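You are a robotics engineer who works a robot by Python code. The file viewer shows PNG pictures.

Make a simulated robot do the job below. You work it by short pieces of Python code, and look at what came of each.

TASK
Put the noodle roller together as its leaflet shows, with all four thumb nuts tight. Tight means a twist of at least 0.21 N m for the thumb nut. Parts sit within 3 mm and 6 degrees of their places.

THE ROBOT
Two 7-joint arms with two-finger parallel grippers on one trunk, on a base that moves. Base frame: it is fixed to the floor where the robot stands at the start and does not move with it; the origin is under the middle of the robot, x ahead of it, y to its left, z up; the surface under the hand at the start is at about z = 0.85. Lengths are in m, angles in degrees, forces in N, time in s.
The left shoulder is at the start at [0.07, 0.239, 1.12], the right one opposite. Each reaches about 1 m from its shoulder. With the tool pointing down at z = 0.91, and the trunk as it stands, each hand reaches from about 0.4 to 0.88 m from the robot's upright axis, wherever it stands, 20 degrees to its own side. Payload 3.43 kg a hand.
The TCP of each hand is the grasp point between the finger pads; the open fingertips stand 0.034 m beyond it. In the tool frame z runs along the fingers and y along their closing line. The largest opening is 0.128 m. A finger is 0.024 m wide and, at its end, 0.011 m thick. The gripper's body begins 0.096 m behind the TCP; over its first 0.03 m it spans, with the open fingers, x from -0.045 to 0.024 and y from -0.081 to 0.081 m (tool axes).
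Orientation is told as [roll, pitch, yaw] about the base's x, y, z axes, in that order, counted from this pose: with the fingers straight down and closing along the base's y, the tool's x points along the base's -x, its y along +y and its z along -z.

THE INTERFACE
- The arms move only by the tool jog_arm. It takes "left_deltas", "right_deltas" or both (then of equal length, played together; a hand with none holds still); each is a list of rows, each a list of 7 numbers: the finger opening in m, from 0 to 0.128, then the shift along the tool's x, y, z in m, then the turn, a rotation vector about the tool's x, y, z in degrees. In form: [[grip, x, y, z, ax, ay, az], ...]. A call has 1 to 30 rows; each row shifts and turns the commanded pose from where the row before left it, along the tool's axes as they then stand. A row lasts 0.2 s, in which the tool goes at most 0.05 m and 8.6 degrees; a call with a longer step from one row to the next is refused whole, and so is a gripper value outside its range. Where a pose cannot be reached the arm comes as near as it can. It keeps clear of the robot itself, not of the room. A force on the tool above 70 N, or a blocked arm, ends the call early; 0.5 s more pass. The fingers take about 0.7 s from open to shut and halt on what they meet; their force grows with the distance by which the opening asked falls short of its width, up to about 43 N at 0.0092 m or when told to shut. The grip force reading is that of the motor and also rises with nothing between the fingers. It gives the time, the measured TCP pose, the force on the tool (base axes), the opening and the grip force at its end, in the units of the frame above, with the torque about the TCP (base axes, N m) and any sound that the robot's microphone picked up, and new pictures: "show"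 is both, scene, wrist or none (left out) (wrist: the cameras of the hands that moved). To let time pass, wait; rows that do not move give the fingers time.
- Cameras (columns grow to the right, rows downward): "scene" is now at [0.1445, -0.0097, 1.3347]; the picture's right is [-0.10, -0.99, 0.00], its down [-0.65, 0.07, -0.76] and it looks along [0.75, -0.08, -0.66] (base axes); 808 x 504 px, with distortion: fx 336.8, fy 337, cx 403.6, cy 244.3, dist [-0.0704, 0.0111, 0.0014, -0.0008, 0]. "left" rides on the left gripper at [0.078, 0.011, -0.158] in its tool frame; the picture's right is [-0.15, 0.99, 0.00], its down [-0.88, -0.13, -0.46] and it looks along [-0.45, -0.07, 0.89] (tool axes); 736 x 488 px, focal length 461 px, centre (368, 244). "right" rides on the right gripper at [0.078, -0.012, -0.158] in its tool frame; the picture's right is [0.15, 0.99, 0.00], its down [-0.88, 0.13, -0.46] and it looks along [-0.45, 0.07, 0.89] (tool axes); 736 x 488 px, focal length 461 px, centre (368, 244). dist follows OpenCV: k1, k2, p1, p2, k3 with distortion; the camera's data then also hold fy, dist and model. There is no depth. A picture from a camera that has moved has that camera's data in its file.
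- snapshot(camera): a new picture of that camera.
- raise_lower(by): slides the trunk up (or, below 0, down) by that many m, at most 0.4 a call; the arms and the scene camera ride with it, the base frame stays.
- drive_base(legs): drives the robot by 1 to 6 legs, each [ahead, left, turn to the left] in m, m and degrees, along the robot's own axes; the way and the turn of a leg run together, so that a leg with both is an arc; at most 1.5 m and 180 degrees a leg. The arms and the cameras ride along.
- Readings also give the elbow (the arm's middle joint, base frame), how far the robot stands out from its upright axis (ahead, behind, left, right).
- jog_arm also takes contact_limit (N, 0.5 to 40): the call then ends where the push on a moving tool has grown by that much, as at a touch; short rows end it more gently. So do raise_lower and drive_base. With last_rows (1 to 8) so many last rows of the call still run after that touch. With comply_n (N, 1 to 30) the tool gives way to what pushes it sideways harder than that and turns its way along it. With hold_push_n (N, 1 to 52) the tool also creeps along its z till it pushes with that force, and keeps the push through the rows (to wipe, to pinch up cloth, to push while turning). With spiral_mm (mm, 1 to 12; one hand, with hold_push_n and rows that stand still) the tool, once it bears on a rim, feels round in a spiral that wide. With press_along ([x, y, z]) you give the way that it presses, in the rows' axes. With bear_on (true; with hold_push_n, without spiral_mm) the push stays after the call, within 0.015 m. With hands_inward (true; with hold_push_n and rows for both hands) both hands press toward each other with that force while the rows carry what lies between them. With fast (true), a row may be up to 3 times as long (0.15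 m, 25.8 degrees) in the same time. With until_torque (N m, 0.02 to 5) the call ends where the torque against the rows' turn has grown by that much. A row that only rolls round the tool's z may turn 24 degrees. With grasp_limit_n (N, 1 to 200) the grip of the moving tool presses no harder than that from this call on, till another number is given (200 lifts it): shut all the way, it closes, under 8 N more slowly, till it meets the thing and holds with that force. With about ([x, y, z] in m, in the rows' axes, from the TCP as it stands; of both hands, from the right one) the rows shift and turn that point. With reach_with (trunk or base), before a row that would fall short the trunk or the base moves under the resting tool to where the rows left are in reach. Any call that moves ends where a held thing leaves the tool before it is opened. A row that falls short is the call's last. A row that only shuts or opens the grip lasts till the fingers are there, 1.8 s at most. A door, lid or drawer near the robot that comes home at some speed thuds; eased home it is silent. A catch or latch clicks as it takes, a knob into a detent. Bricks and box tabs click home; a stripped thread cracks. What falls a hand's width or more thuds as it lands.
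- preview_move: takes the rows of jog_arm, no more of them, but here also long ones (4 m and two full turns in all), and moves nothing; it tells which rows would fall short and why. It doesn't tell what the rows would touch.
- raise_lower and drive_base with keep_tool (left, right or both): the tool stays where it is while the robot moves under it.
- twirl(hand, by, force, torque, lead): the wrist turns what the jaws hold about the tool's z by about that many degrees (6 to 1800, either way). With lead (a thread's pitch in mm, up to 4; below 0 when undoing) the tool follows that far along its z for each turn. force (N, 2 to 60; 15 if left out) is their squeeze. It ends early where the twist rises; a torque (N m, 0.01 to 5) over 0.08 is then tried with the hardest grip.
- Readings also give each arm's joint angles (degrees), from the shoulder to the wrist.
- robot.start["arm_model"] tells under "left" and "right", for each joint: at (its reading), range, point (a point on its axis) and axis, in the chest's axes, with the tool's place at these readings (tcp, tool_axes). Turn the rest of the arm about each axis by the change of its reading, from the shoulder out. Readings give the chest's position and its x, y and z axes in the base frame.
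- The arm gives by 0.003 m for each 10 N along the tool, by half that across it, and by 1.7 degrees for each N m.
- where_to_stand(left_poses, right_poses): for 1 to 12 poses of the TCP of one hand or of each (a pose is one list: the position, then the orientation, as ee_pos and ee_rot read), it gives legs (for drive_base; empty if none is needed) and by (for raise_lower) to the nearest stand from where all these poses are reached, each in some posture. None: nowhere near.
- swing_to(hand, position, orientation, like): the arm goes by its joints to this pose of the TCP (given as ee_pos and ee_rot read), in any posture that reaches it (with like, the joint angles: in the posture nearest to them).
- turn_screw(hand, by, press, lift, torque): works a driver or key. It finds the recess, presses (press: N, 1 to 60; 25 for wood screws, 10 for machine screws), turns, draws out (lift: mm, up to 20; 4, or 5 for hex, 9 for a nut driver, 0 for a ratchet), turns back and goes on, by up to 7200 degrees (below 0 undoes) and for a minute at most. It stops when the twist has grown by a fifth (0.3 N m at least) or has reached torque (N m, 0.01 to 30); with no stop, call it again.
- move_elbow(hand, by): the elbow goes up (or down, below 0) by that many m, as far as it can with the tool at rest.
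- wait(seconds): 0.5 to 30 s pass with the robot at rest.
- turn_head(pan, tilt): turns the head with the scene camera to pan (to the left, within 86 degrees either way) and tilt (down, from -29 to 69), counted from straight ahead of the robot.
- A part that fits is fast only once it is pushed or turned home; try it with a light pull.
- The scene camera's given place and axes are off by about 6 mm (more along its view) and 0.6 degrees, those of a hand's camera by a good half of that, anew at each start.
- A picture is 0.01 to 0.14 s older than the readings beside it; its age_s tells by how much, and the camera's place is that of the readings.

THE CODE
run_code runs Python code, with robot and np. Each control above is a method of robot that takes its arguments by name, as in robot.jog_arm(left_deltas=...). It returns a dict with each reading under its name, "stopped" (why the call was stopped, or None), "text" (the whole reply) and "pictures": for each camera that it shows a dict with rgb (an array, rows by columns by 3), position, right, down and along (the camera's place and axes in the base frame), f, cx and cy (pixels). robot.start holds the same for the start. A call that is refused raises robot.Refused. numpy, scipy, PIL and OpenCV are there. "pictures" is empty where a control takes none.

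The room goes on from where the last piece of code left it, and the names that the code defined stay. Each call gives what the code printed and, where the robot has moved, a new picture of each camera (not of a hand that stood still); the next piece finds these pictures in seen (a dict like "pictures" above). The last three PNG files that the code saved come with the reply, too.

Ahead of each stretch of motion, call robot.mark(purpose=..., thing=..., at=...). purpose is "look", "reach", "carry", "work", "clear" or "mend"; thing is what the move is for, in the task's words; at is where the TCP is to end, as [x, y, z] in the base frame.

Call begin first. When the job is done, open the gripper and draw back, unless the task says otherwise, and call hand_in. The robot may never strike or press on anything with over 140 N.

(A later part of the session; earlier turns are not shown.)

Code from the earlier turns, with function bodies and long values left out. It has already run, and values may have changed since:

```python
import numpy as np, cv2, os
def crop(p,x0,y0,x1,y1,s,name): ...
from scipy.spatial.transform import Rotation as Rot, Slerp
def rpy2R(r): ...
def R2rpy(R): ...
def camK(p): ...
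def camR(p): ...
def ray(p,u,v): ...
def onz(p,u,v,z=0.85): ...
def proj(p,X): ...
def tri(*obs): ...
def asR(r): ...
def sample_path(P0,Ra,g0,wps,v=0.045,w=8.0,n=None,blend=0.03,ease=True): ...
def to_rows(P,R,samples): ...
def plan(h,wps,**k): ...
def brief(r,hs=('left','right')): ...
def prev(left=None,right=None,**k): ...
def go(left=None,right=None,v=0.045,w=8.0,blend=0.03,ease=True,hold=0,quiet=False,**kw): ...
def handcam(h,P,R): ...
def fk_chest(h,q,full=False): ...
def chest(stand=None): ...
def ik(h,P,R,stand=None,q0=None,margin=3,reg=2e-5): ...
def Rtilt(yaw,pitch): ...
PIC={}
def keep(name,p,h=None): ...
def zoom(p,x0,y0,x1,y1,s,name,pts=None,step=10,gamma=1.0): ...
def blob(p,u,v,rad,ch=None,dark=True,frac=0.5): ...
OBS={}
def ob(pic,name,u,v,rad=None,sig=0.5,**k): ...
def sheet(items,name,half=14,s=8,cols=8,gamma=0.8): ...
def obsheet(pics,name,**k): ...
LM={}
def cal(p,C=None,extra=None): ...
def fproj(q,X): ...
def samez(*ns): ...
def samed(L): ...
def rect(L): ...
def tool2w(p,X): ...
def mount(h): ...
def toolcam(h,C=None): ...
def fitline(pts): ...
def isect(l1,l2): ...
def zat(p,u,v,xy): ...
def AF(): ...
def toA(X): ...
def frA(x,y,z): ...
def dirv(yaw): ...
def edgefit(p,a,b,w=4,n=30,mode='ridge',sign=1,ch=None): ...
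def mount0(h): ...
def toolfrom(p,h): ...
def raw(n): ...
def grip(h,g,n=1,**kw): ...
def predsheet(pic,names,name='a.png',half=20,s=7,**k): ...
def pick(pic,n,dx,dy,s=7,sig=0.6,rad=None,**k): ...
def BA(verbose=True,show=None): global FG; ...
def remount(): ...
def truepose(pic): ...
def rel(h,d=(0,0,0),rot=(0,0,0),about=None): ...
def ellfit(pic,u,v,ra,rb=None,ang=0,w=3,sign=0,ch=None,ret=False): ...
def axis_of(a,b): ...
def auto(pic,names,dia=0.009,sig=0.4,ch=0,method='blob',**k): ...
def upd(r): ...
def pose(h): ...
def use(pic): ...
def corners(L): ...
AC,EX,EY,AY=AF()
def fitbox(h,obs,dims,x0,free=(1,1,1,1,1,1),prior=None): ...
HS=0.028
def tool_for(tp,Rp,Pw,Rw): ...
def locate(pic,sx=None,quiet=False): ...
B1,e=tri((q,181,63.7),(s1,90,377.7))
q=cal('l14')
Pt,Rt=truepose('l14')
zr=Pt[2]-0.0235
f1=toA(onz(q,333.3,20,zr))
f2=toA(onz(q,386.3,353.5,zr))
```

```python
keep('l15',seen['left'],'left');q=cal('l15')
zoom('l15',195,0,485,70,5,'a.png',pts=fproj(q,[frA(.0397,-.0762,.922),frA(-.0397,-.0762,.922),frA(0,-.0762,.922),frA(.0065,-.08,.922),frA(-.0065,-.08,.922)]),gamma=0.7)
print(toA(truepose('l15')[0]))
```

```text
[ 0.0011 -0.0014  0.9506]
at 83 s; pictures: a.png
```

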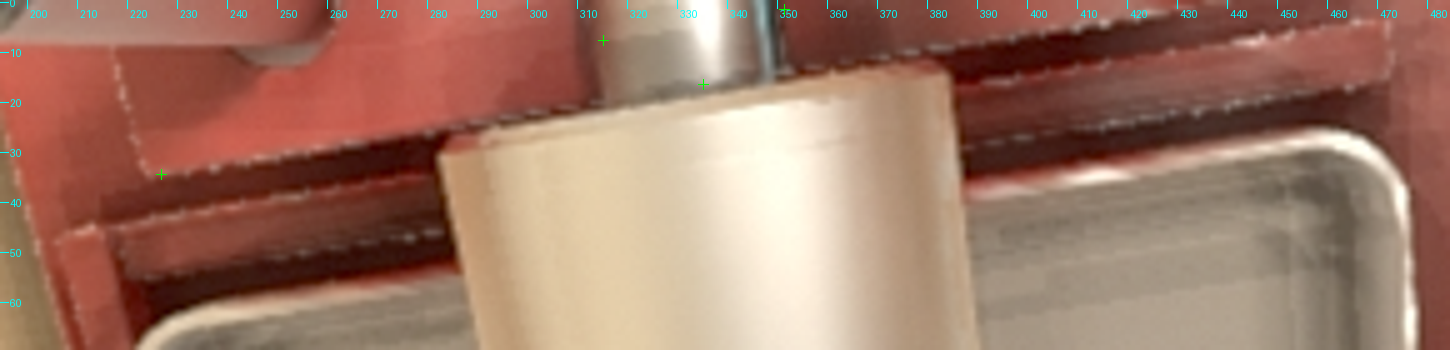

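```python
r=go(left=[rel('left',[0,0,-0.007])],v=0.0015,contact_limit=10,ease=False)
```

```text
t 84.9 stopped: stopped in row 5 (left hand): the force on the tool changed by as much as was asked; the commanded pose now lies on the row's line, as far along as the tool got
  left [0.4491, -0.2735, 0.9495] [0.3, 0.4, 96.3] F [-2.3, -0.2, -2.8] T [-0.11, 0.04, 0.05] open 0.0354 gf 43.2 q [102.2, 5.8, -104.0, 122.8, -86.5, 72.4, 41.5]
   left joints allow a turn about the tool's z of : [210.0, -130.0]
   stopped in row 5 (left hand) : the force on the tool changed by as much as was asked; the commanded pose now lies on the row's line, as far along as the tool got
at 85 s; pictures: scene
```

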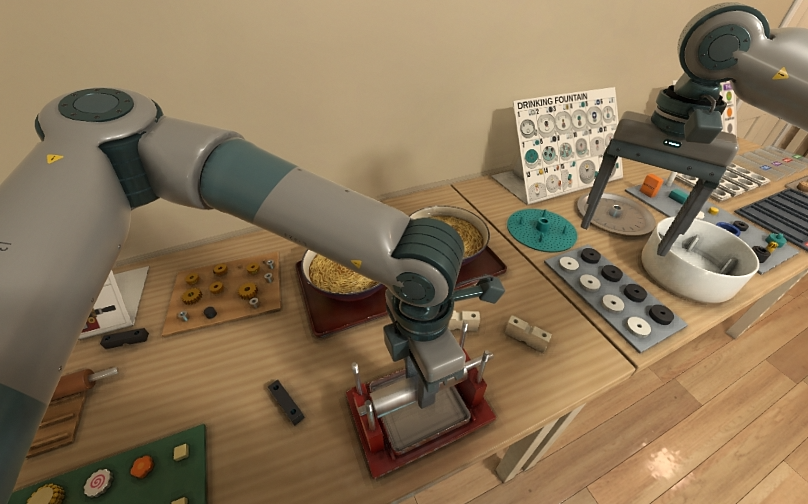

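```python
P,R=pose('left')
robot.mark(purpose='clear',thing='steel roller',at=list(P+[0,0,0.11]))
r=grip('left',0.056)
r=go(left=[(P+[0,0,0.075],R)],v=0.04,show='wrist')
keep('l16',r['pictures']['left'],'left');q=cal('l16')
zoom('l16',200,0,500,380,3,'a.png',gamma=0.8)
```

```text
t 85.4 stopped: None
  left [0.4525, -0.2737, 0.9507] [-0.3, 0.0, 96.2] F [0.1, 0.0, 0.8] T [-0.02, 0.04, -0.01] open 0.0563 gf 0.0 q [102.5, 5.5, -104.1, 122.8, -86.7, 72.7, 41.8]
   left_mean force : [-0.59, -0.05, -1.1]
   right_mean force : [0.02, 0.14, -0.06]
   left joints allow a turn about the tool's z of : [210.0, -130.0]
t 86.6 stopped: None
  left [0.4487, -0.273, 1.025] [0.3, 0.2, 96.2] F [-0.5, 0.7, -0.3] T [-0.01, 0.04, 0.0] open 0.0563 gf 0.2 q [108.1, 7.1, -96.8, 122.1, -76.9, 76.5, 38.9]
   left joints allow a turn about the tool's z of : [210.0, -180.0]
at 87 s; pictures: scene, left, a.png
```

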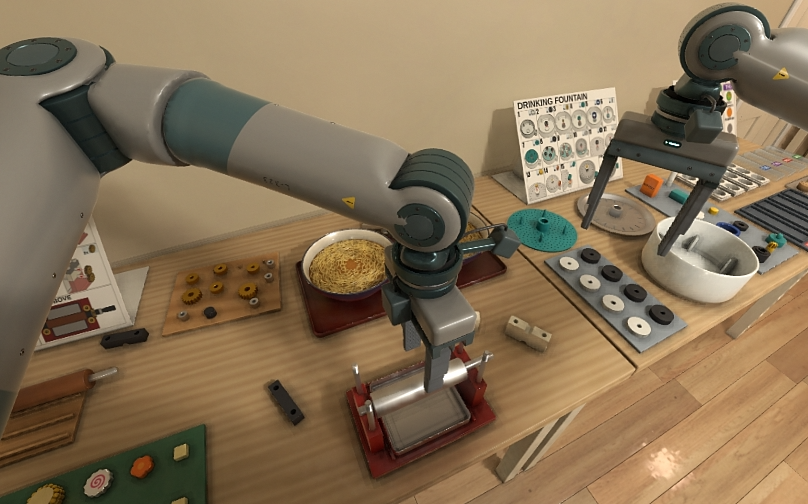

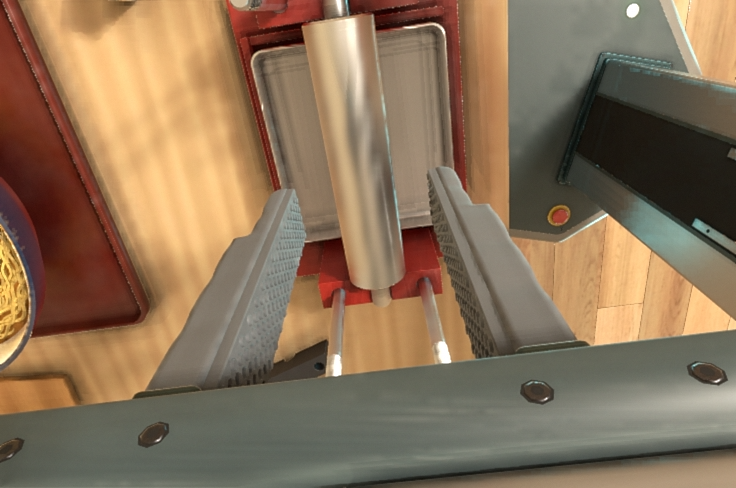

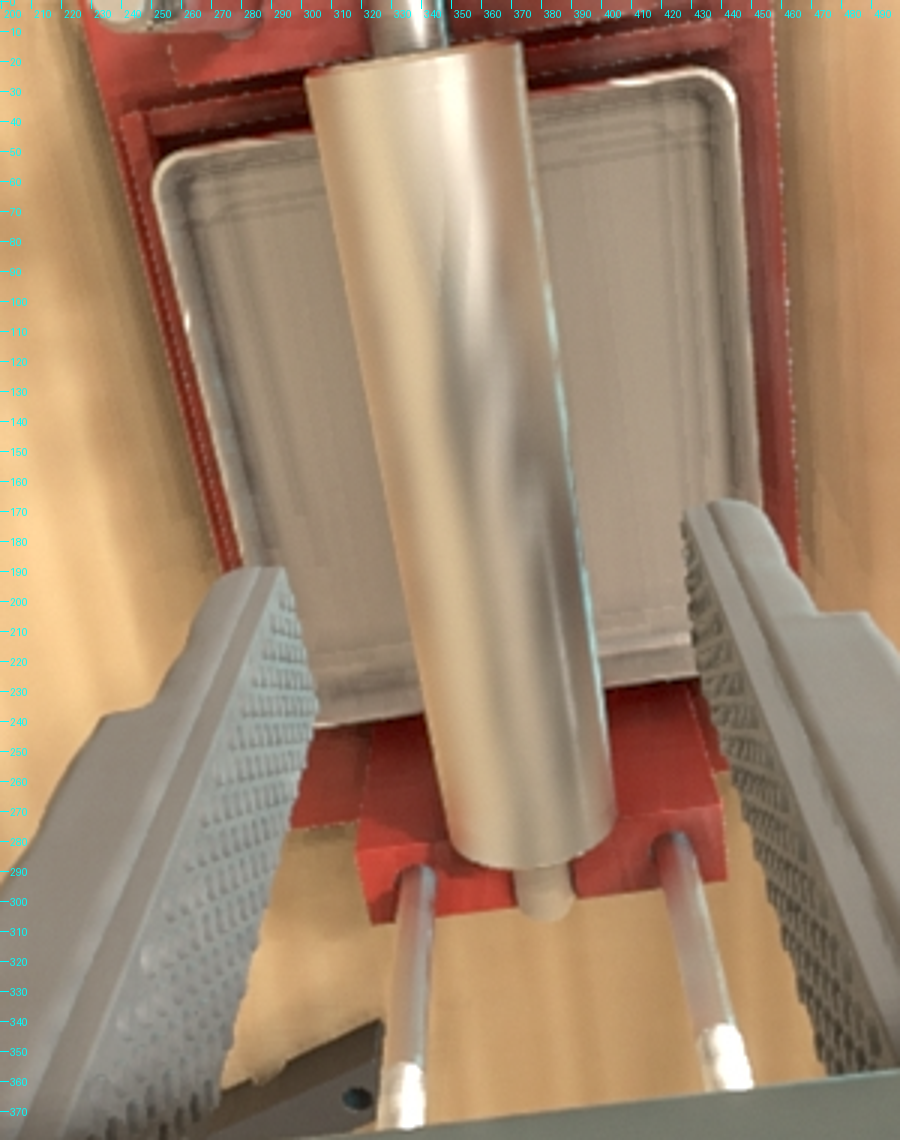

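```python
c,ya=axis_of('c2a','c2b');print(c,ya)
BC=B1+0.0735*dirv(95.5)
P,R=pose('left')
wl=[([0.47,-0.2,1.075],R),([0.60,0.15,1.06],[0,0,96],0.056),([BC[0],BC[1],0.985],[0,0,95.5],0.056)]
wr=[([c[0],c[1],0.975],[0,0,ya-90],0.10)]
rr=prev(left=wl,right=wr)
robot.mark(purpose='reach',thing='cream bearing block',at=[c[0],c[1],0.902])
r=go(left=wl,right=wr)
```

```text
[ 0.5113 -0.5176  0.8875] 37.9569721780381
every row is in reach
t 91.4 stopped: None
  left [0.6397, 0.3523, 0.9824] [0.1, 0.1, 95.7] F [0.1, -0.5, -0.4] T [-0.02, 0.01, -0.01] open 0.0563 gf 0.1 q [101.3, 86.2, -99.5, 104.2, -88.6, 91.5, -56.1]
  right [0.5105, -0.5185, 0.9757] [0.1, 0.1, -52.2] F [-1.0, -0.6, -0.4] T [0.03, 0.02, 0.03] open 0.0997 gf 0.1 q [93.2, 58.0, -92.5, 124.5, -88.5, 89.0, -71.6]
   left joints allow a turn about the tool's z of : [110.0, -220.0]
   right joints allow a turn about the tool's z of : [240.0, -100.0]
at 91 s; pictures: scene, right, left
```

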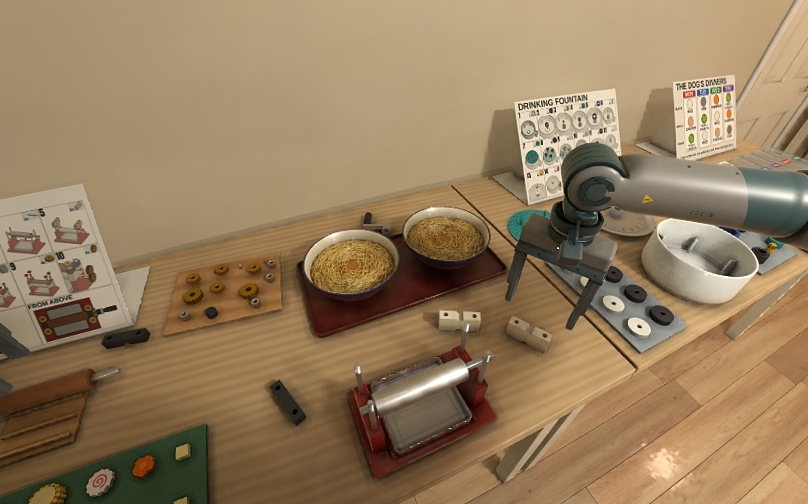

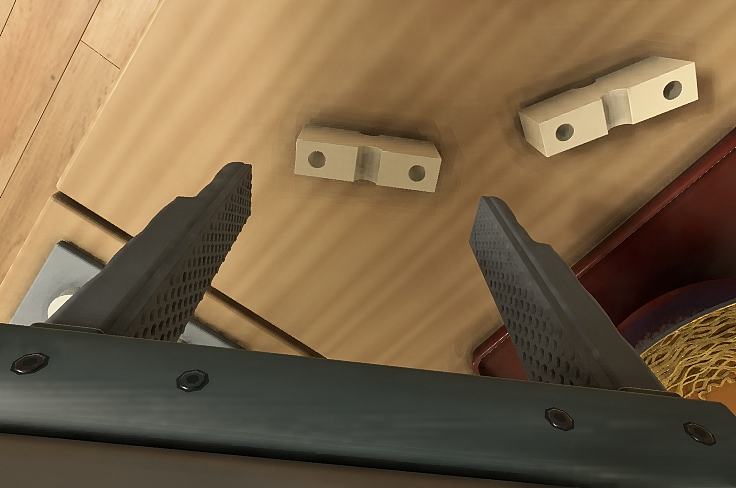

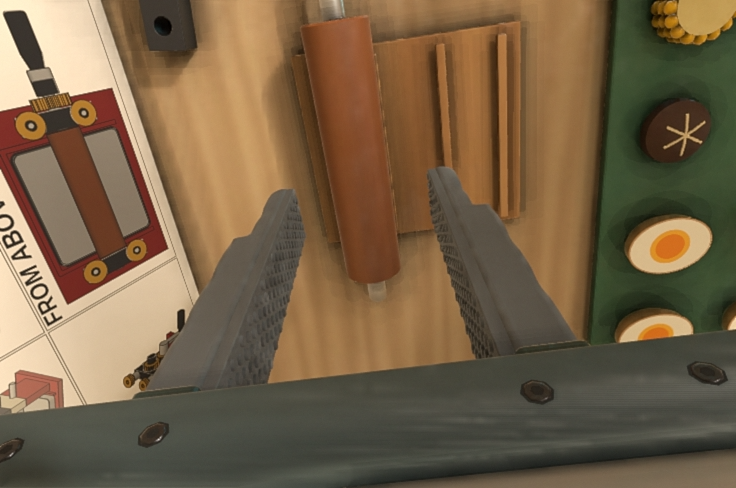

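```python
keep('r3',seen['right'],'right');keep('l17',seen['left'],'left');keep('s7',seen['scene'])
q=cal('r3')
for n in('c2a','c2b','c1a','c1b'):
    uv=fproj(q,LM[n])[0];e=ellfit('r3',uv[0],uv[1],9,9,0,w=4,sign=1);print(n,(e-uv).round(1));ob('r3',n,*e,sig=0.4)
obsheet(['r3'],'a.png',half=18,s=6)
locate('r3');use('r3');c,ya=axis_of('c2a','c2b')
r=go(right=[([c[0],c[1],0.902],[0,0,ya-90],0.094)],v=0.025)
r=grip('right',0.068,n=2)
if 0.073<r['right_opening']<0.082:
    P,R=pose('right');PL=(LM['FL']+LM['NL'])/2
    wr=[(P+[0,0,0.10],R),([0.48,-0.44,1.10],[0,0,-66]),([PL[0],PL[1],1.10],[0,0,AY-90])]
    rr=prev(right=wr)
    robot.mark(purpose='carry',thing='cream bearing block',at=[PL[0],PL[1],0.974])
    r=go(right=wr)
```

```text
c2a [1.  0.5]
c2b [1.7 0.4]
c1a [0.1 0.8]
c1b [0.6 0.6]
r3 extra [-0.4  0.1 -0.8] [ 0.05 -0.04 -0.03] {'c2a': 0.0, 'c2b': 0.3, 'c1a': 0.2, 'c1b': 0.0}
seen pose [ 0.5117 -0.5196  0.9752] [  0.05   0.23 -52.11]
t 92.8 stopped: None
  right [0.5112, -0.518, 0.9] [-0.2, -0.5, -52.1] F [-1.0, 0.7, 0.1] T [-0.04, 0.0, -0.01] open 0.094 gf 0.0 q [86.4, 57.1, -96.8, 123.9, -97.7, 83.3, -70.6]
   right joints allow a turn about the tool's z of : [240.0, -100.0]
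t 93.5 stopped: None
  right [0.511, -0.5182, 0.8999] [-0.1, -0.2, -52.2] F [0.7, 0.5, 1.4] T [-0.03, 0.05, -0.01] open 0.0792 gf 43.0 q [86.3, 57.4, -96.7, 123.9, -97.5, 83.0, -71.0]
   left_mean force : [0.17, -0.2, 0.19]
   right_mean force : [0.08, 0.3, 1.01]
   right joints allow a turn about the tool's z of : [240.0, -100.0]
every row is in reach
t 96.5 stopped: None
  right [0.4361, -0.1891, 1.101] [0.1, -0.2, -83.5] F [-0.6, -0.2, -1.0] T [-0.02, 0.0, -0.01] open 0.0792 gf 43.0 q [112.9, 12.3, -87.5, 126.8, -67.8, 82.8, 6.9]
   right joints allow a turn about the tool's z of : [250.0, -190.0]
at 97 s; pictures: scene, right, a.png
```

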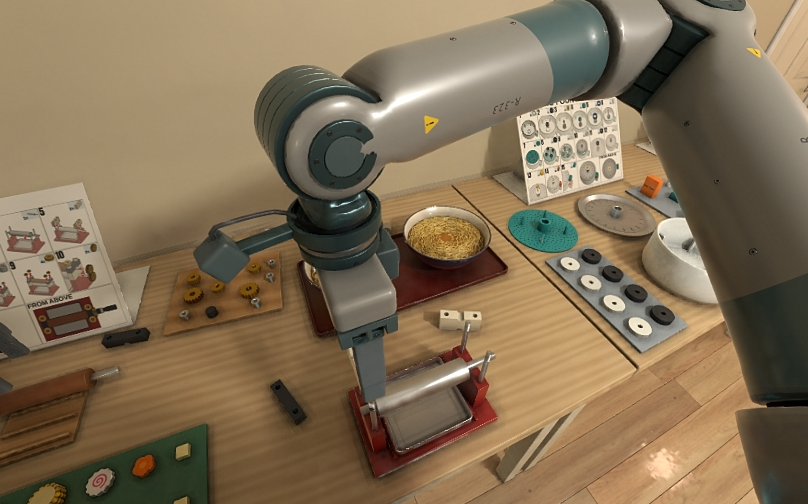

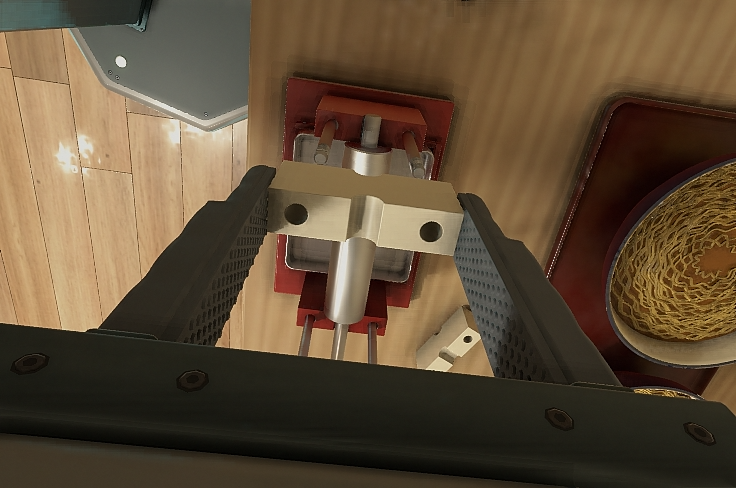

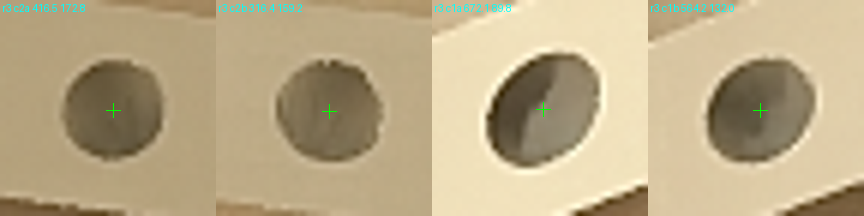

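```python
keep('r4',seen['right'],'right');q=cal('r4')
zoom('r4',255,65,480,265,6,'a.png',pts=fproj(q,[LM[n] for n in('FL','NL','kFL','kNL')]),gamma=0.8)
predsheet('r4',['NL','FL','kNL','kFL','kNR','kFR','c1a'],'b.png',half=14,s=11,cols=4,gamma=0.7)
```

```text
at 97 s; pictures: a.png, b.png
```

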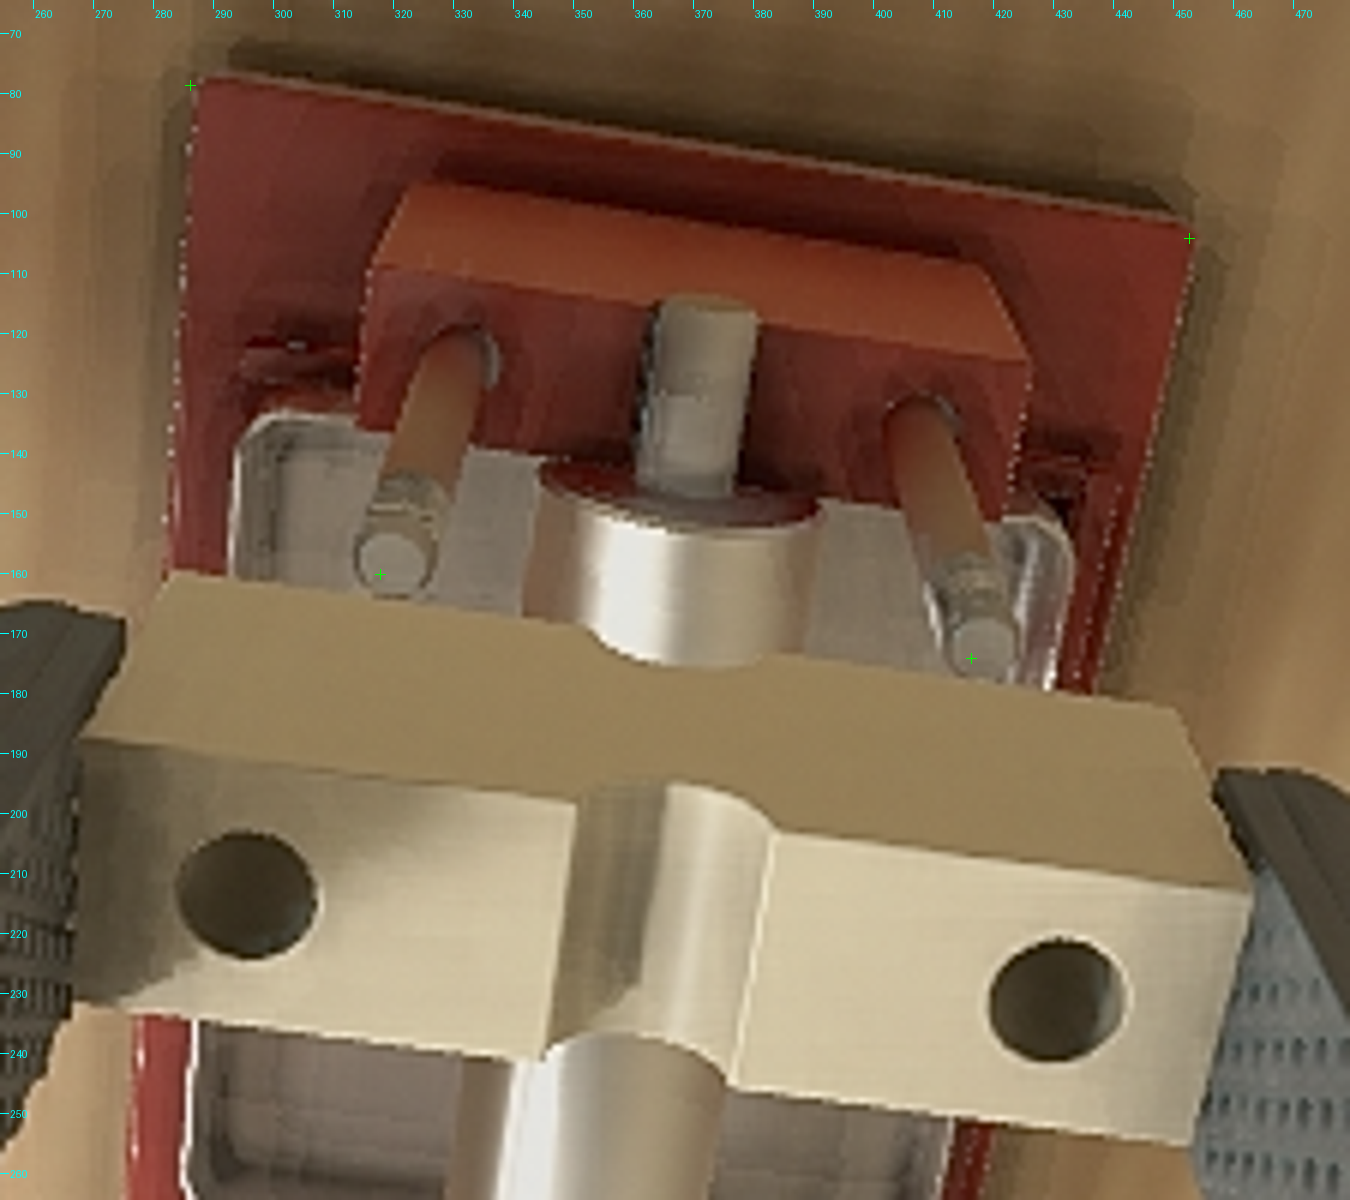

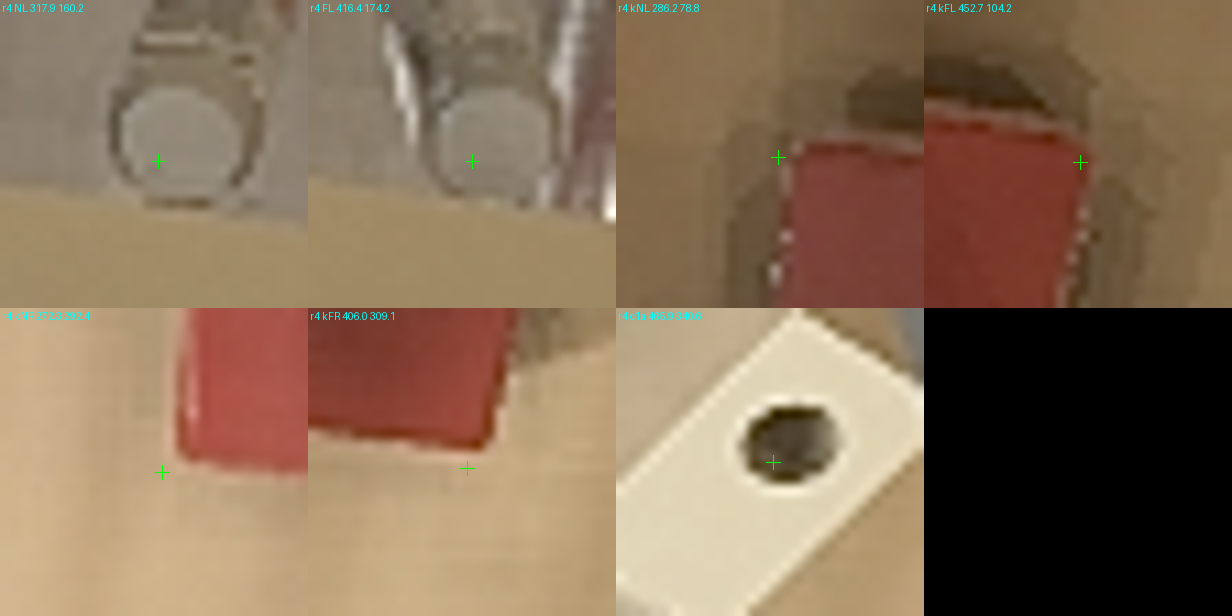

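```python
for n,dx,dy in [('NL',24,-19),('FL',23,-16),('kNL',12,-18),('kFL',8,-22),('kNR',16,-10),('kFR',22,-16),('c1a',17,-18)]: pick('r4',n,dx,dy,s=11,sig=0.4 if n in('FL','NL') else 0.7)
locate('r4')
def put_block(h,pic,h1,h2,cs,dims,z0,pair,zseat,yaw,tiltw=0.5):
    obs=[(lambda d:[0,-HS,0],h1,.3),(lambda d:[0,HS,0],h2,.3)]
    fns=[lambda d:[d[0]/2,-d[1]/2,0],lambda d:[d[0]/2,d[1]/2,0],lambda d:[-d[0]/2,-d[1]/2,0],lambda d:[-d[0]/2,d[1]/2,0],lambda d:[d[0]/2,-d[1]/2,d[2]],lambda d:[d[0]/2,d[1]/2,d[2]]]
    obs+=[(f,c,.7) for f,c in zip(fns,cs) if c is not None]
    bx=fitbox(h,obs,np.array(dims),np.array([0,0,z0,0,0,0.]))
    Rb=Rot.from_rotvec(np.radians(bx[3:6])).as_matrix();Rb2=Rot.from_rotvec(np.radians(bx[3:6]*[tiltw,tiltw,1])).as_matrix();tb=bx[:3]+Rb@[0,0,bx[8]]
    use(pic);Pp=(LM[pair[0]]+LM[pair[1]])/2
    P,R=tool_for(tb,Rb2,Pp+[0,0,0.005],[0,0,yaw]);print('aim',P,R2rpy(R),'seat at',zseat+tb[2])
    r=go(**{h:[(P,R)]},v=0.02)
    r=go(**{h:[rel(h,[0,0,-0.02])]},v=0.005,contact_limit=5,ease=False)
    if not r['stopped']:
        r=go(**{h:[rel(h,[0,0,zseat+tb[2]-0.004-pose(h)[0][2]])]},v=0.005,contact_limit=9,ease=False)
    return r
h1=ellfit('r4',295.7,213.6,11.7,10.5,0,sign=1);h2=ellfit('r4',430.7,231,11.5,10.3,0,sign=1);print(h1,h2)
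r=put_block('right','r4',h1,h2,[(267.3,186.7),(463,212.7),(267,231.5),(452.7,255.2),(283,159.7),(450.5,182.7)],[0.0195,0.0795,0.0365],0.014,('FL','NL'),0.9222,AY-90)
```

```text
r4 extra [-0.7  0.2  0.1] [-0.15 -0.1   0.08] {'NL': 0.3, 'FL': 0.2, 'kNL': 0.3, 'kFL': 0.9, 'kNR': 0.4, 'kFR': 0.4, 'c1a': 0.1}
[295.6602 213.7912] [430.5416 231.4213]
box [-0.12 -0.26 15.03] [-0.58  0.67 -0.19] [19.8 79.4 36.3] res [-0.1 -0.3 -0.2 -0.6  0.8  0.8  0.8  0.7 -1.4  0.2  0.1  0.3  0.7  0.2 -0.5 -0.2]
seen pose [ 0.4366 -0.19    1.0995] [  0.02  -0.35 -83.52]
aim [ 0.4394 -0.1897  1.0639] [ -0.2893  -0.3376 -83.918 ] seat at 0.9735583856295527
t 97.6 stopped: None
  right [0.4399, -0.188, 1.0645] [-0.4, -0.1, -84.0] F [-0.5, 0.0, -1.8] T [-0.03, -0.04, 0.0] open 0.0792 gf 43.0 q [109.6, 11.5, -90.5, 127.8, -72.3, 81.1, 8.5]
   right joints allow a turn about the tool's z of : [240.0, -180.0]
t 98.9 stopped: stopped in row 4 (right hand): the force on the tool changed by as much as was asked; the commanded pose now lies on the row's line, as far along as the tool got
  right [0.4404, -0.1883, 1.0555] [-0.4, -0.2, -83.9] F [0.5, -1.0, -1.4] T [-0.03, -0.04, 0.05] open 0.0792 gf 43.4 q [108.7, 11.4, -91.2, 128.1, -73.5, 80.9, 8.8]
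   right joints allow a turn about the tool's z of : [240.0, -180.0]
   stopped in row 4 (right hand) : the force on the tool changed by as much as was asked; the commanded pose now lies on the row's line, as far along as the tool got
at 99 s; pictures: scene, right
```

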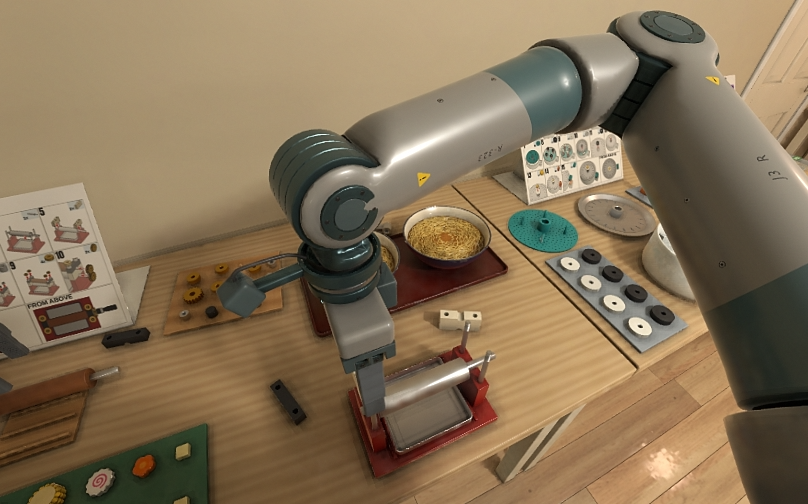

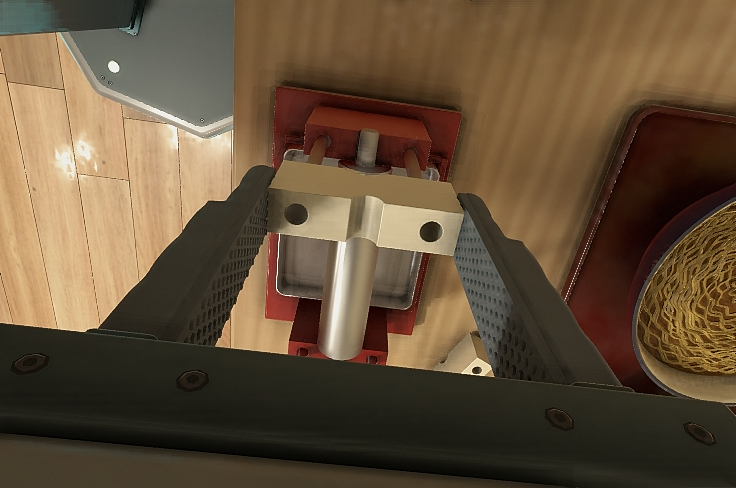

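```python
keep('r5',seen['right'],'right')
def track(src,dst,names,half=9,search=9,sig=0.6):
    # follow picked points from one picture to a near one by their look
    a=cv2.cvtColor(PIC[src]['rgb'],cv2.COLOR_RGB2LAB).astype(np.float32);b=cv2.cvtColor(PIC[dst]['rgb'],cv2.COLOR_RGB2LAB).astype(np.float32);qa,qb=cal(src),cal(dst);out={}
    for n in names:
        X=LM[n];P3=np.array([X+[dx,dy,0] for dx,dy in[(0,0),(.005,0),(0,.005)]]);ua=fproj(qa,P3);ub=fproj(qb,P3);ua=ua-ua[0]+OBS[(src,n)][0]
        A_=np.linalg.solve((ub[1:]-ub[0]),(ua[1:]-ua[0]));s=3
        g=np.arange(-half*s,half*s+1)/s;GX,GY=np.meshgrid(g,g);U=np.stack([GX,GY],-1)@A_+ua[0]
        T=cv2.remap(a,U[...,0].astype(np.float32),U[...,1].astype(np.float32),cv2.INTER_CUBIC)
        g=np.arange(-(half+search)*s,(half+search)*s+1)/s;GX,GY=np.meshgrid(g,g)
        I=cv2.remap(b,(GX+ub[0,0]).astype(np.float32),(GY+ub[0,1]).astype(np.float32),cv2.INTER_CUBIC)
        m=cv2.matchTemplate(I,T,cv2.TM_CCOEFF_NORMED);_,sc_,_,(x,y)=cv2.minMaxLoc(m);d=np.array([x,y])/s-search
        out[n]=(d.round(1).tolist(),round(sc_,2))
        if sc_>0.7: OBS[(dst,n)]=(ub[0]+d,sig)
    return out
print(track('r4','r5',['kNL','kFL','kNR','kFR','c1a']));locate('r5')
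Pt,Rt=truepose('r5');print(Pt,R2rpy(Rt))
Rb=Rot.from_rotvec(np.radians([-0.58,0.67,-0.19])).as_matrix();t0=np.array([-0.12,-0.26,15.03])*1e-3
for s_,n in((-1,'NL'),(1,'FL')): print(n,toA(Pt+Rt@(t0+Rb@[0,s_*HS,0.0363]))-toA(LM[n]))
zoom('r5',255,75,480,200,6,'a.png',gamma=0.7,pts=fproj(cal('r5'),[LM[n]-[0,0,dz] for n in('FL','NL') for dz in(0,0.04,0.06,0.085)]))
```

```text
{'kNL': ([5.0, -2.0], 0.93), 'kFL': ([4.3, -2.0], 0.96), 'kNR': ([4.3, -1.0], 0.99), 'kFR': ([4.7, -1.7], 0.98), 'c1a': ([4.3, -2.0], 0.56)}
r5 extra [-0.5  0.3  0.1] [-0.14 -0.46  0.01] {'kNL': 0.7, 'kFL': 0.3, 'kNR': 0.6, 'kFR': 0.4}
[ 0.4416 -0.1893  1.0555] [ -0.7637  -0.2555 -84.0797]
NL [ 0.0017  0.0002 -0.0033]
FL [ 0.0019  0.0001 -0.0034]
at 99 s; pictures: a.png
```

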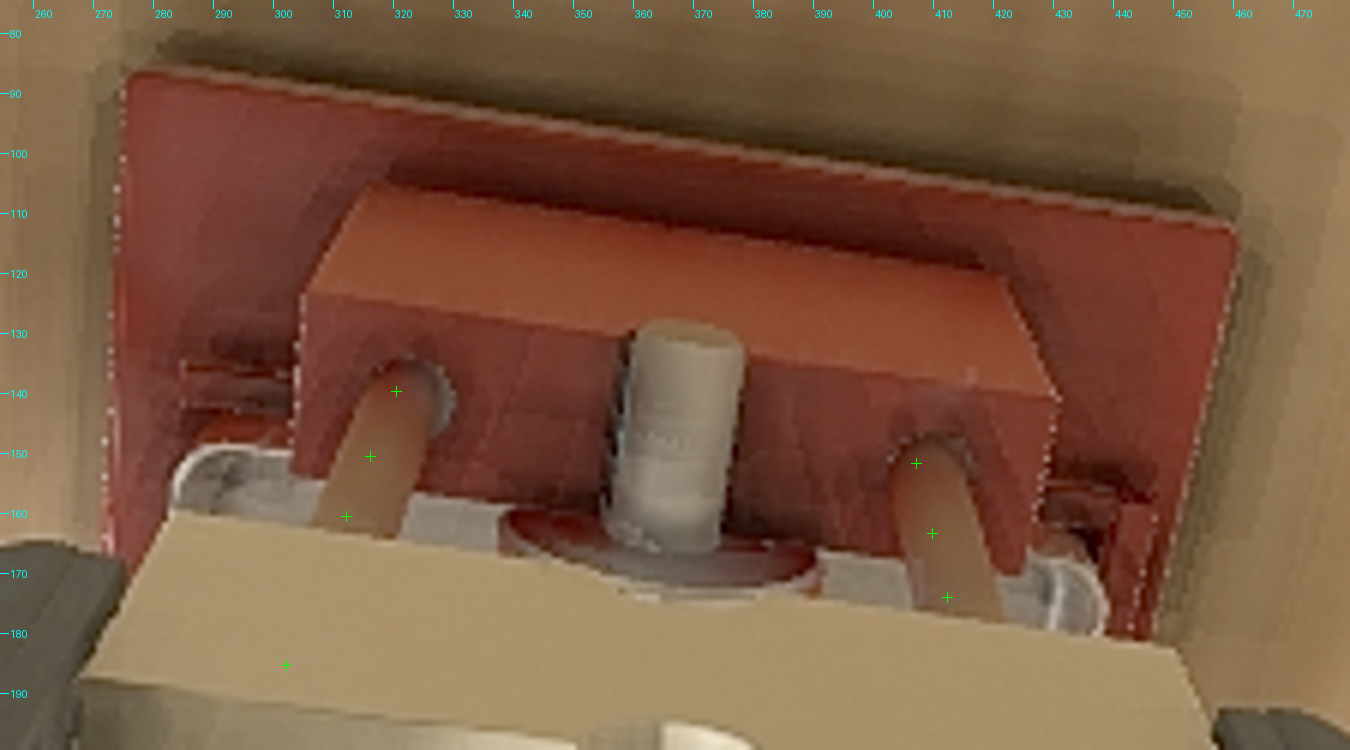

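```python
r=go(right=[rel('right',-0.001*EX-0.0003*EY+[0,0,-0.001]),rel('right',-0.001*EX-0.0003*EY+[0,0,-0.016])],v=0.003,blend=0.0005,contact_limit=10,ease=False)
if not r['stopped']:
    r=go(right=[rel('right',[0,0,0.9695-pose('right')[0][2]])],v=0.005,contact_limit=9,ease=False)
```

```text
t 100.5 stopped: None
  right [0.4394, -0.1884, 1.0426] [-0.4, -0.2, -83.9] F [0.4, 0.0, -0.1] T [-0.04, 0.01, 0.01] open 0.0792 gf 42.5 q [107.5, 11.2, -92.4, 128.7, -75.5, 80.3, 9.6]
   right joints allow a turn about the tool's z of : [230.0, -180.0]
t 104.2 stopped: stopped in row 15 (right hand): the force on the tool changed by as much as was asked; the commanded pose now lies on the row's line, as far along as the tool got
  right [0.4391, -0.1888, 0.9766] [-0.4, -0.3, -84.0] F [0.8, -0.5, -0.2] T [0.02, -0.05, 0.03] open 0.0792 gf 42.8 q [102.2, 9.9, -98.8, 130.1, -84.8, 77.5, 12.6]
   right joints allow a turn about the tool's z of : [160.0, -180.0]
   stopped in row 15 (right hand) : the force on the tool changed by as much as was asked; the commanded pose now lies on the row's line, as far along as the tool got
at 104 s; pictures: scene, right
```

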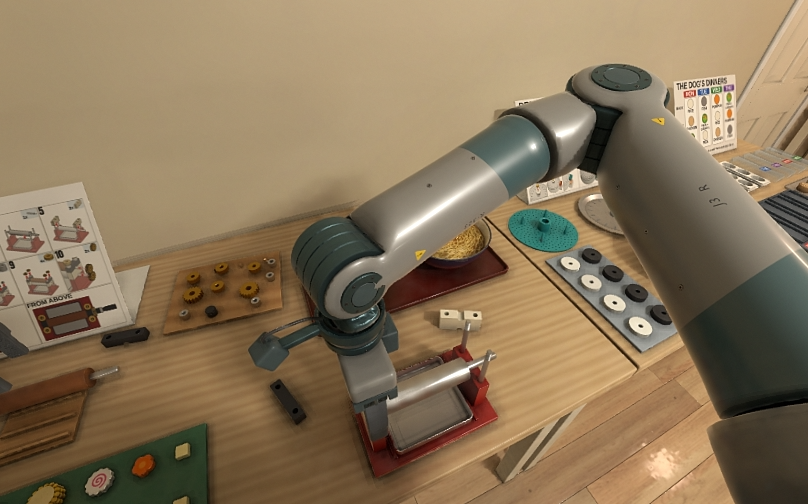

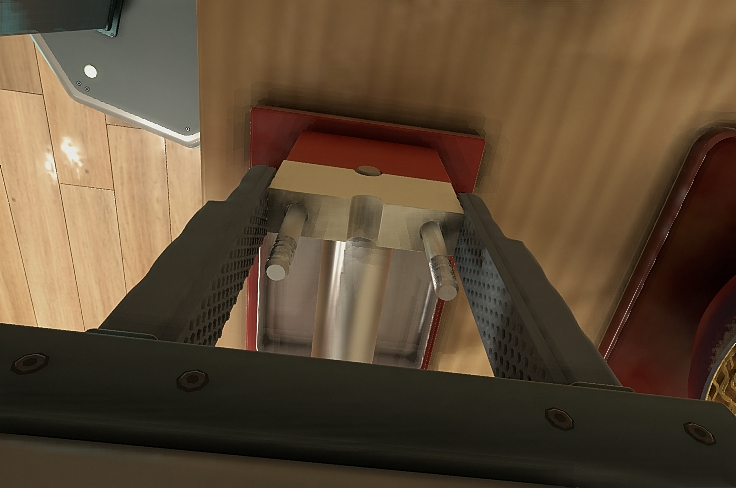

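```python
keep('r6',seen['right'],'right')
def twopt(h,a,b,dist,axis=(0,0,1)):
    # two points at one height along the tool's z, a known distance apart
    tc=toolcam(h);o,ra=ray(tc,*a);o,rb=ray(tc,*b);ra=ra/ra[2];rb=rb/rb[2];t=dist/np.linalg.norm(ra-rb);return o+t*ra,o+t*rb
a=ellfit('r6',276,272,9,8,0,sign=-1);b=ellfit('r6',447,293,9,8,0,sign=-1);print(a,b)
ob('r6','NL',*a,sig=0.6);ob('r6','FL',*b,sig=0.6)
pa,pb=twopt('right',a,b,0.056);print(pa,pb,'stand-out',0.01503-pa[2])
zoom('r6',240,100,490,310,5,'a.png',gamma=0.7)
```

```text
[275.4058 272.1106] [447.1258 292.6591]
[-0.0007 -0.0284 -0.0309] [-0.0007  0.0276 -0.0309] stand-out 0.04596085560766504
at 104 s; pictures: a.png
```

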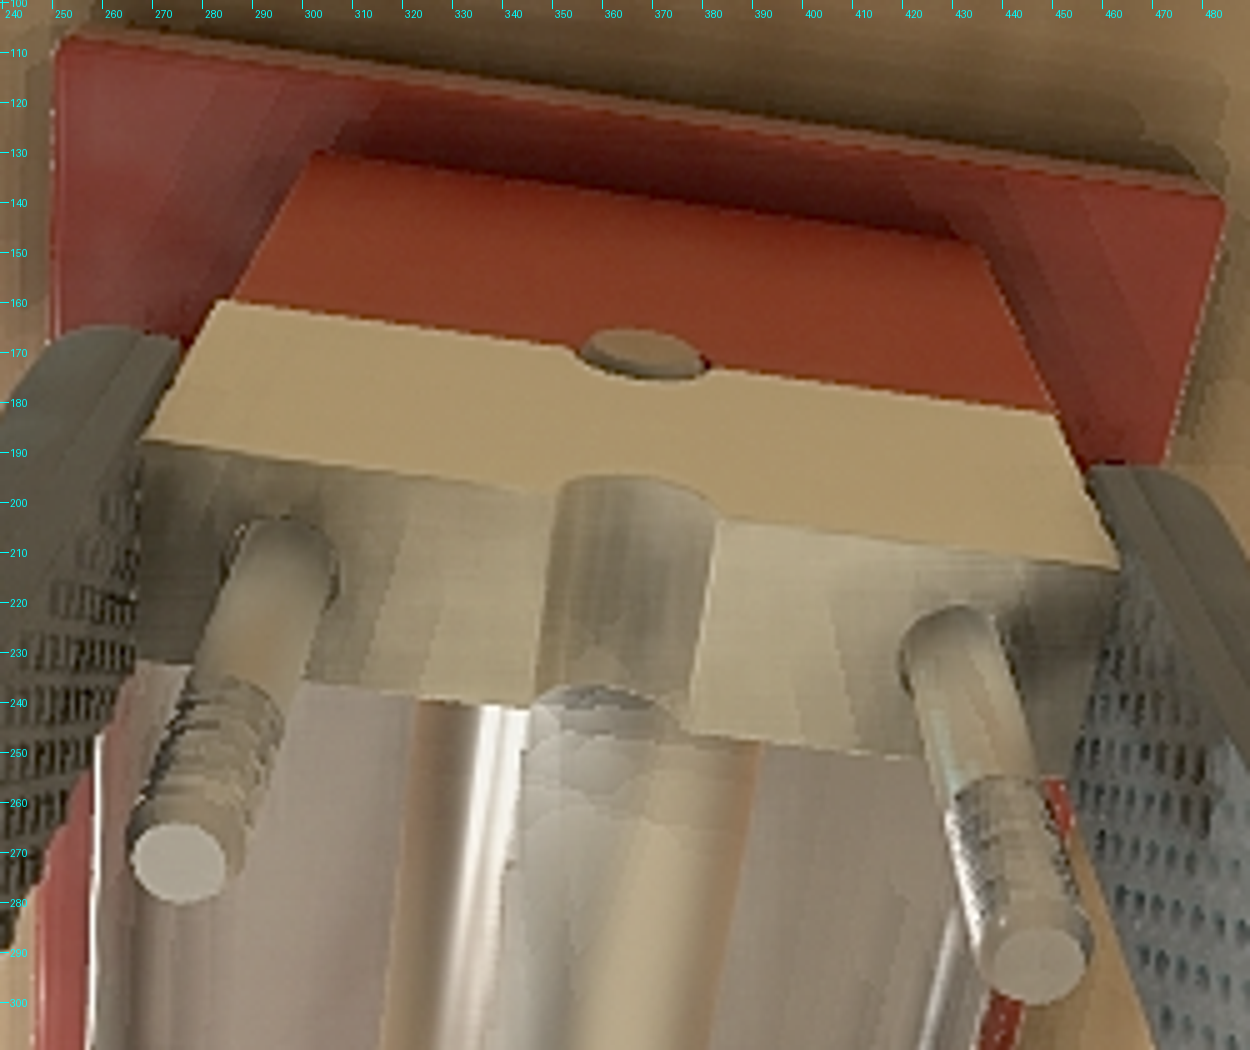

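```python
P,R=pose('right');c,ya=axis_of('c1a','c1b');print(c,ya)
robot.mark(purpose='clear',thing='cream bearing block',at=list(P+[0,0,0.09]))
r=grip('right',0.098,show='wrist');keep('r7',r['pictures']['right'],'right')
zoom('r7',240,100,490,310,5,'a.png',gamma=0.7)
wr=[(P+[0,0,0.09],R),([0.54,-0.33,1.065],[0,0,-42],0.10),([c[0],c[1],0.975],[0,0,ya-90],0.10)]
robot.mark(purpose='reach',thing='cream bearing block',at=[c[0],c[1],0.902])
rr=prev(right=wr)
r=go(right=wr)
```

```text
[ 0.5813 -0.4027  0.8875] 68.72219315164651
t 104.7 stopped: None
  right [0.4391, -0.1887, 0.9768] [-0.4, -0.3, -84.0] F [-0.1, 0.8, -0.2] T [-0.03, 0.0, 0.01] open 0.0979 gf 0.1 q [102.1, 9.8, -98.7, 130.1, -84.8, 77.5, 12.5]
   left_mean force : [0.15, 0.01, 0.16]
   right_mean force : [-0.14, 0.19, 0.22]
   right joints allow a turn about the tool's z of : [160.0, -180.0]
every row is in reach
t 107.5 stopped: None
  right [0.5842, -0.403, 0.9755] [0.3, 0.2, -21.0] F [1.0, 0.9, -0.5] T [0.01, -0.01, -0.01] open 0.1005 gf 0.0 q [93.6, 38.8, -92.9, 114.6, -87.8, 88.0, -93.5]
   right joints allow a turn about the tool's z of : [260.0, -70.0]
at 108 s; pictures: scene, right, a.png
```

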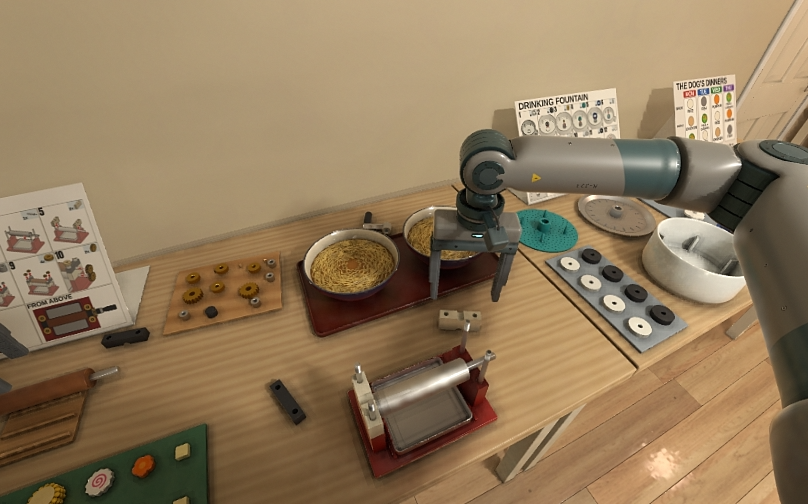

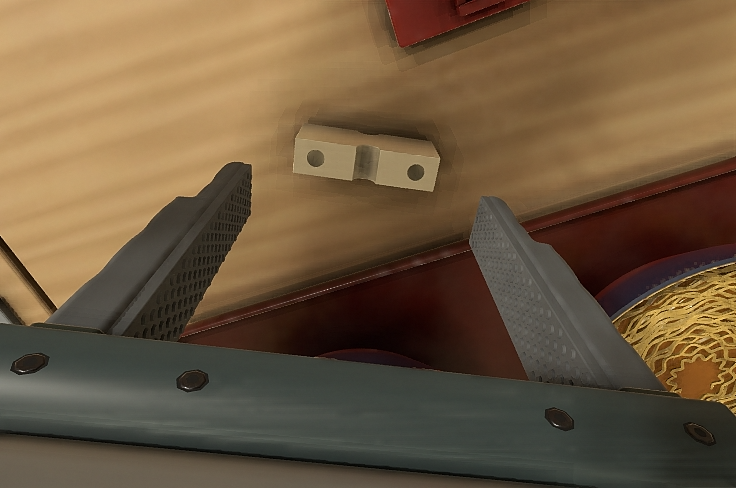

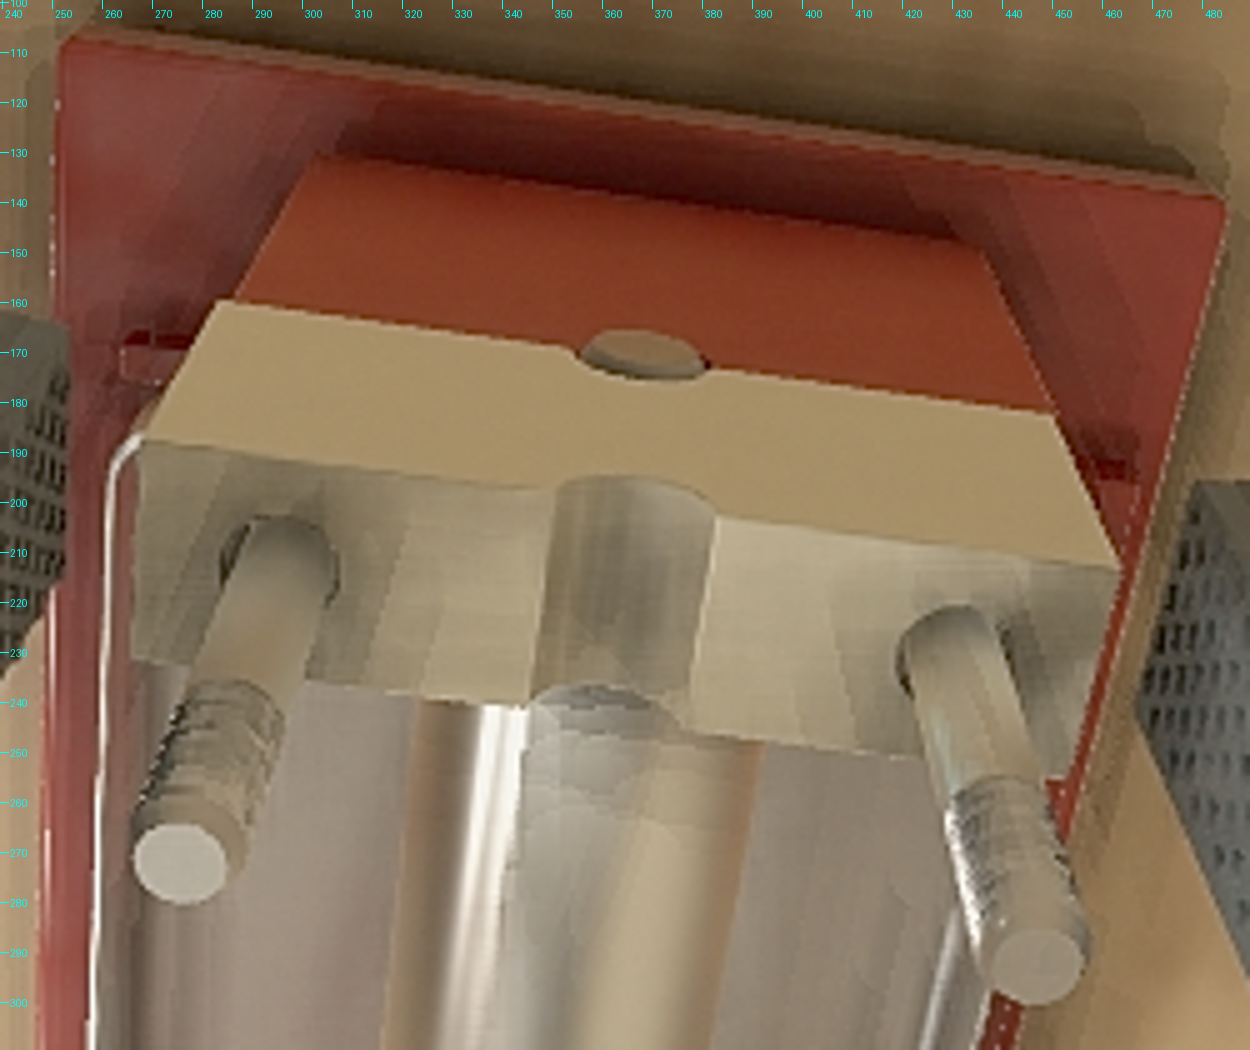

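```python
for nm,a,b,d in [('base top',(251,107.3),(485,139),np.linalg.norm(LM['kFL']-LM['kNL'])),('cheek bottom',(302,130.3),(434.7,148.7),.0794),('cream bottom',(283,159.5),(450.3,182.6),.0794),('cream top',(267.5,187.3),(463.7,213.3),.0794),('post',(275.7,272.2),(447.1,292.7),.056)]:
    pa,pb=twopt('right',a,b,d);print(nm,(pa+pb)/2*1e3)
keep('r8',seen['right'],'right');keep('s8',seen['scene']);q=cal('r8')
for n in('c1a','c1b'):
    uv=fproj(q,LM[n])[0];e=ellfit('r8',uv[0],uv[1],9,9,0,w=4,sign=1);print(n,(e-uv).round(1));ob('r8',n,*e,sig=0.4)
predsheet('r8',['kFR','c1a','c1b'],'a.png',half=14,s=11)
zoom('s8',340,340,420,480,8,'b.png',gamma=0.7)
```

```text
base top [ 18.8548   0.3775 115.0992]
cheek bottom [  9.7581   1.1269 113.3578]
cream bottom [10.52    0.0349 50.4278]
cream top [ 9.9145 -0.2691 14.4593]
post [ -0.8456  -0.3191 -30.7045]
c1a [3.2 1.6]
c1b [4.  1.8]
at 108 s; pictures: a.png, b.png
```

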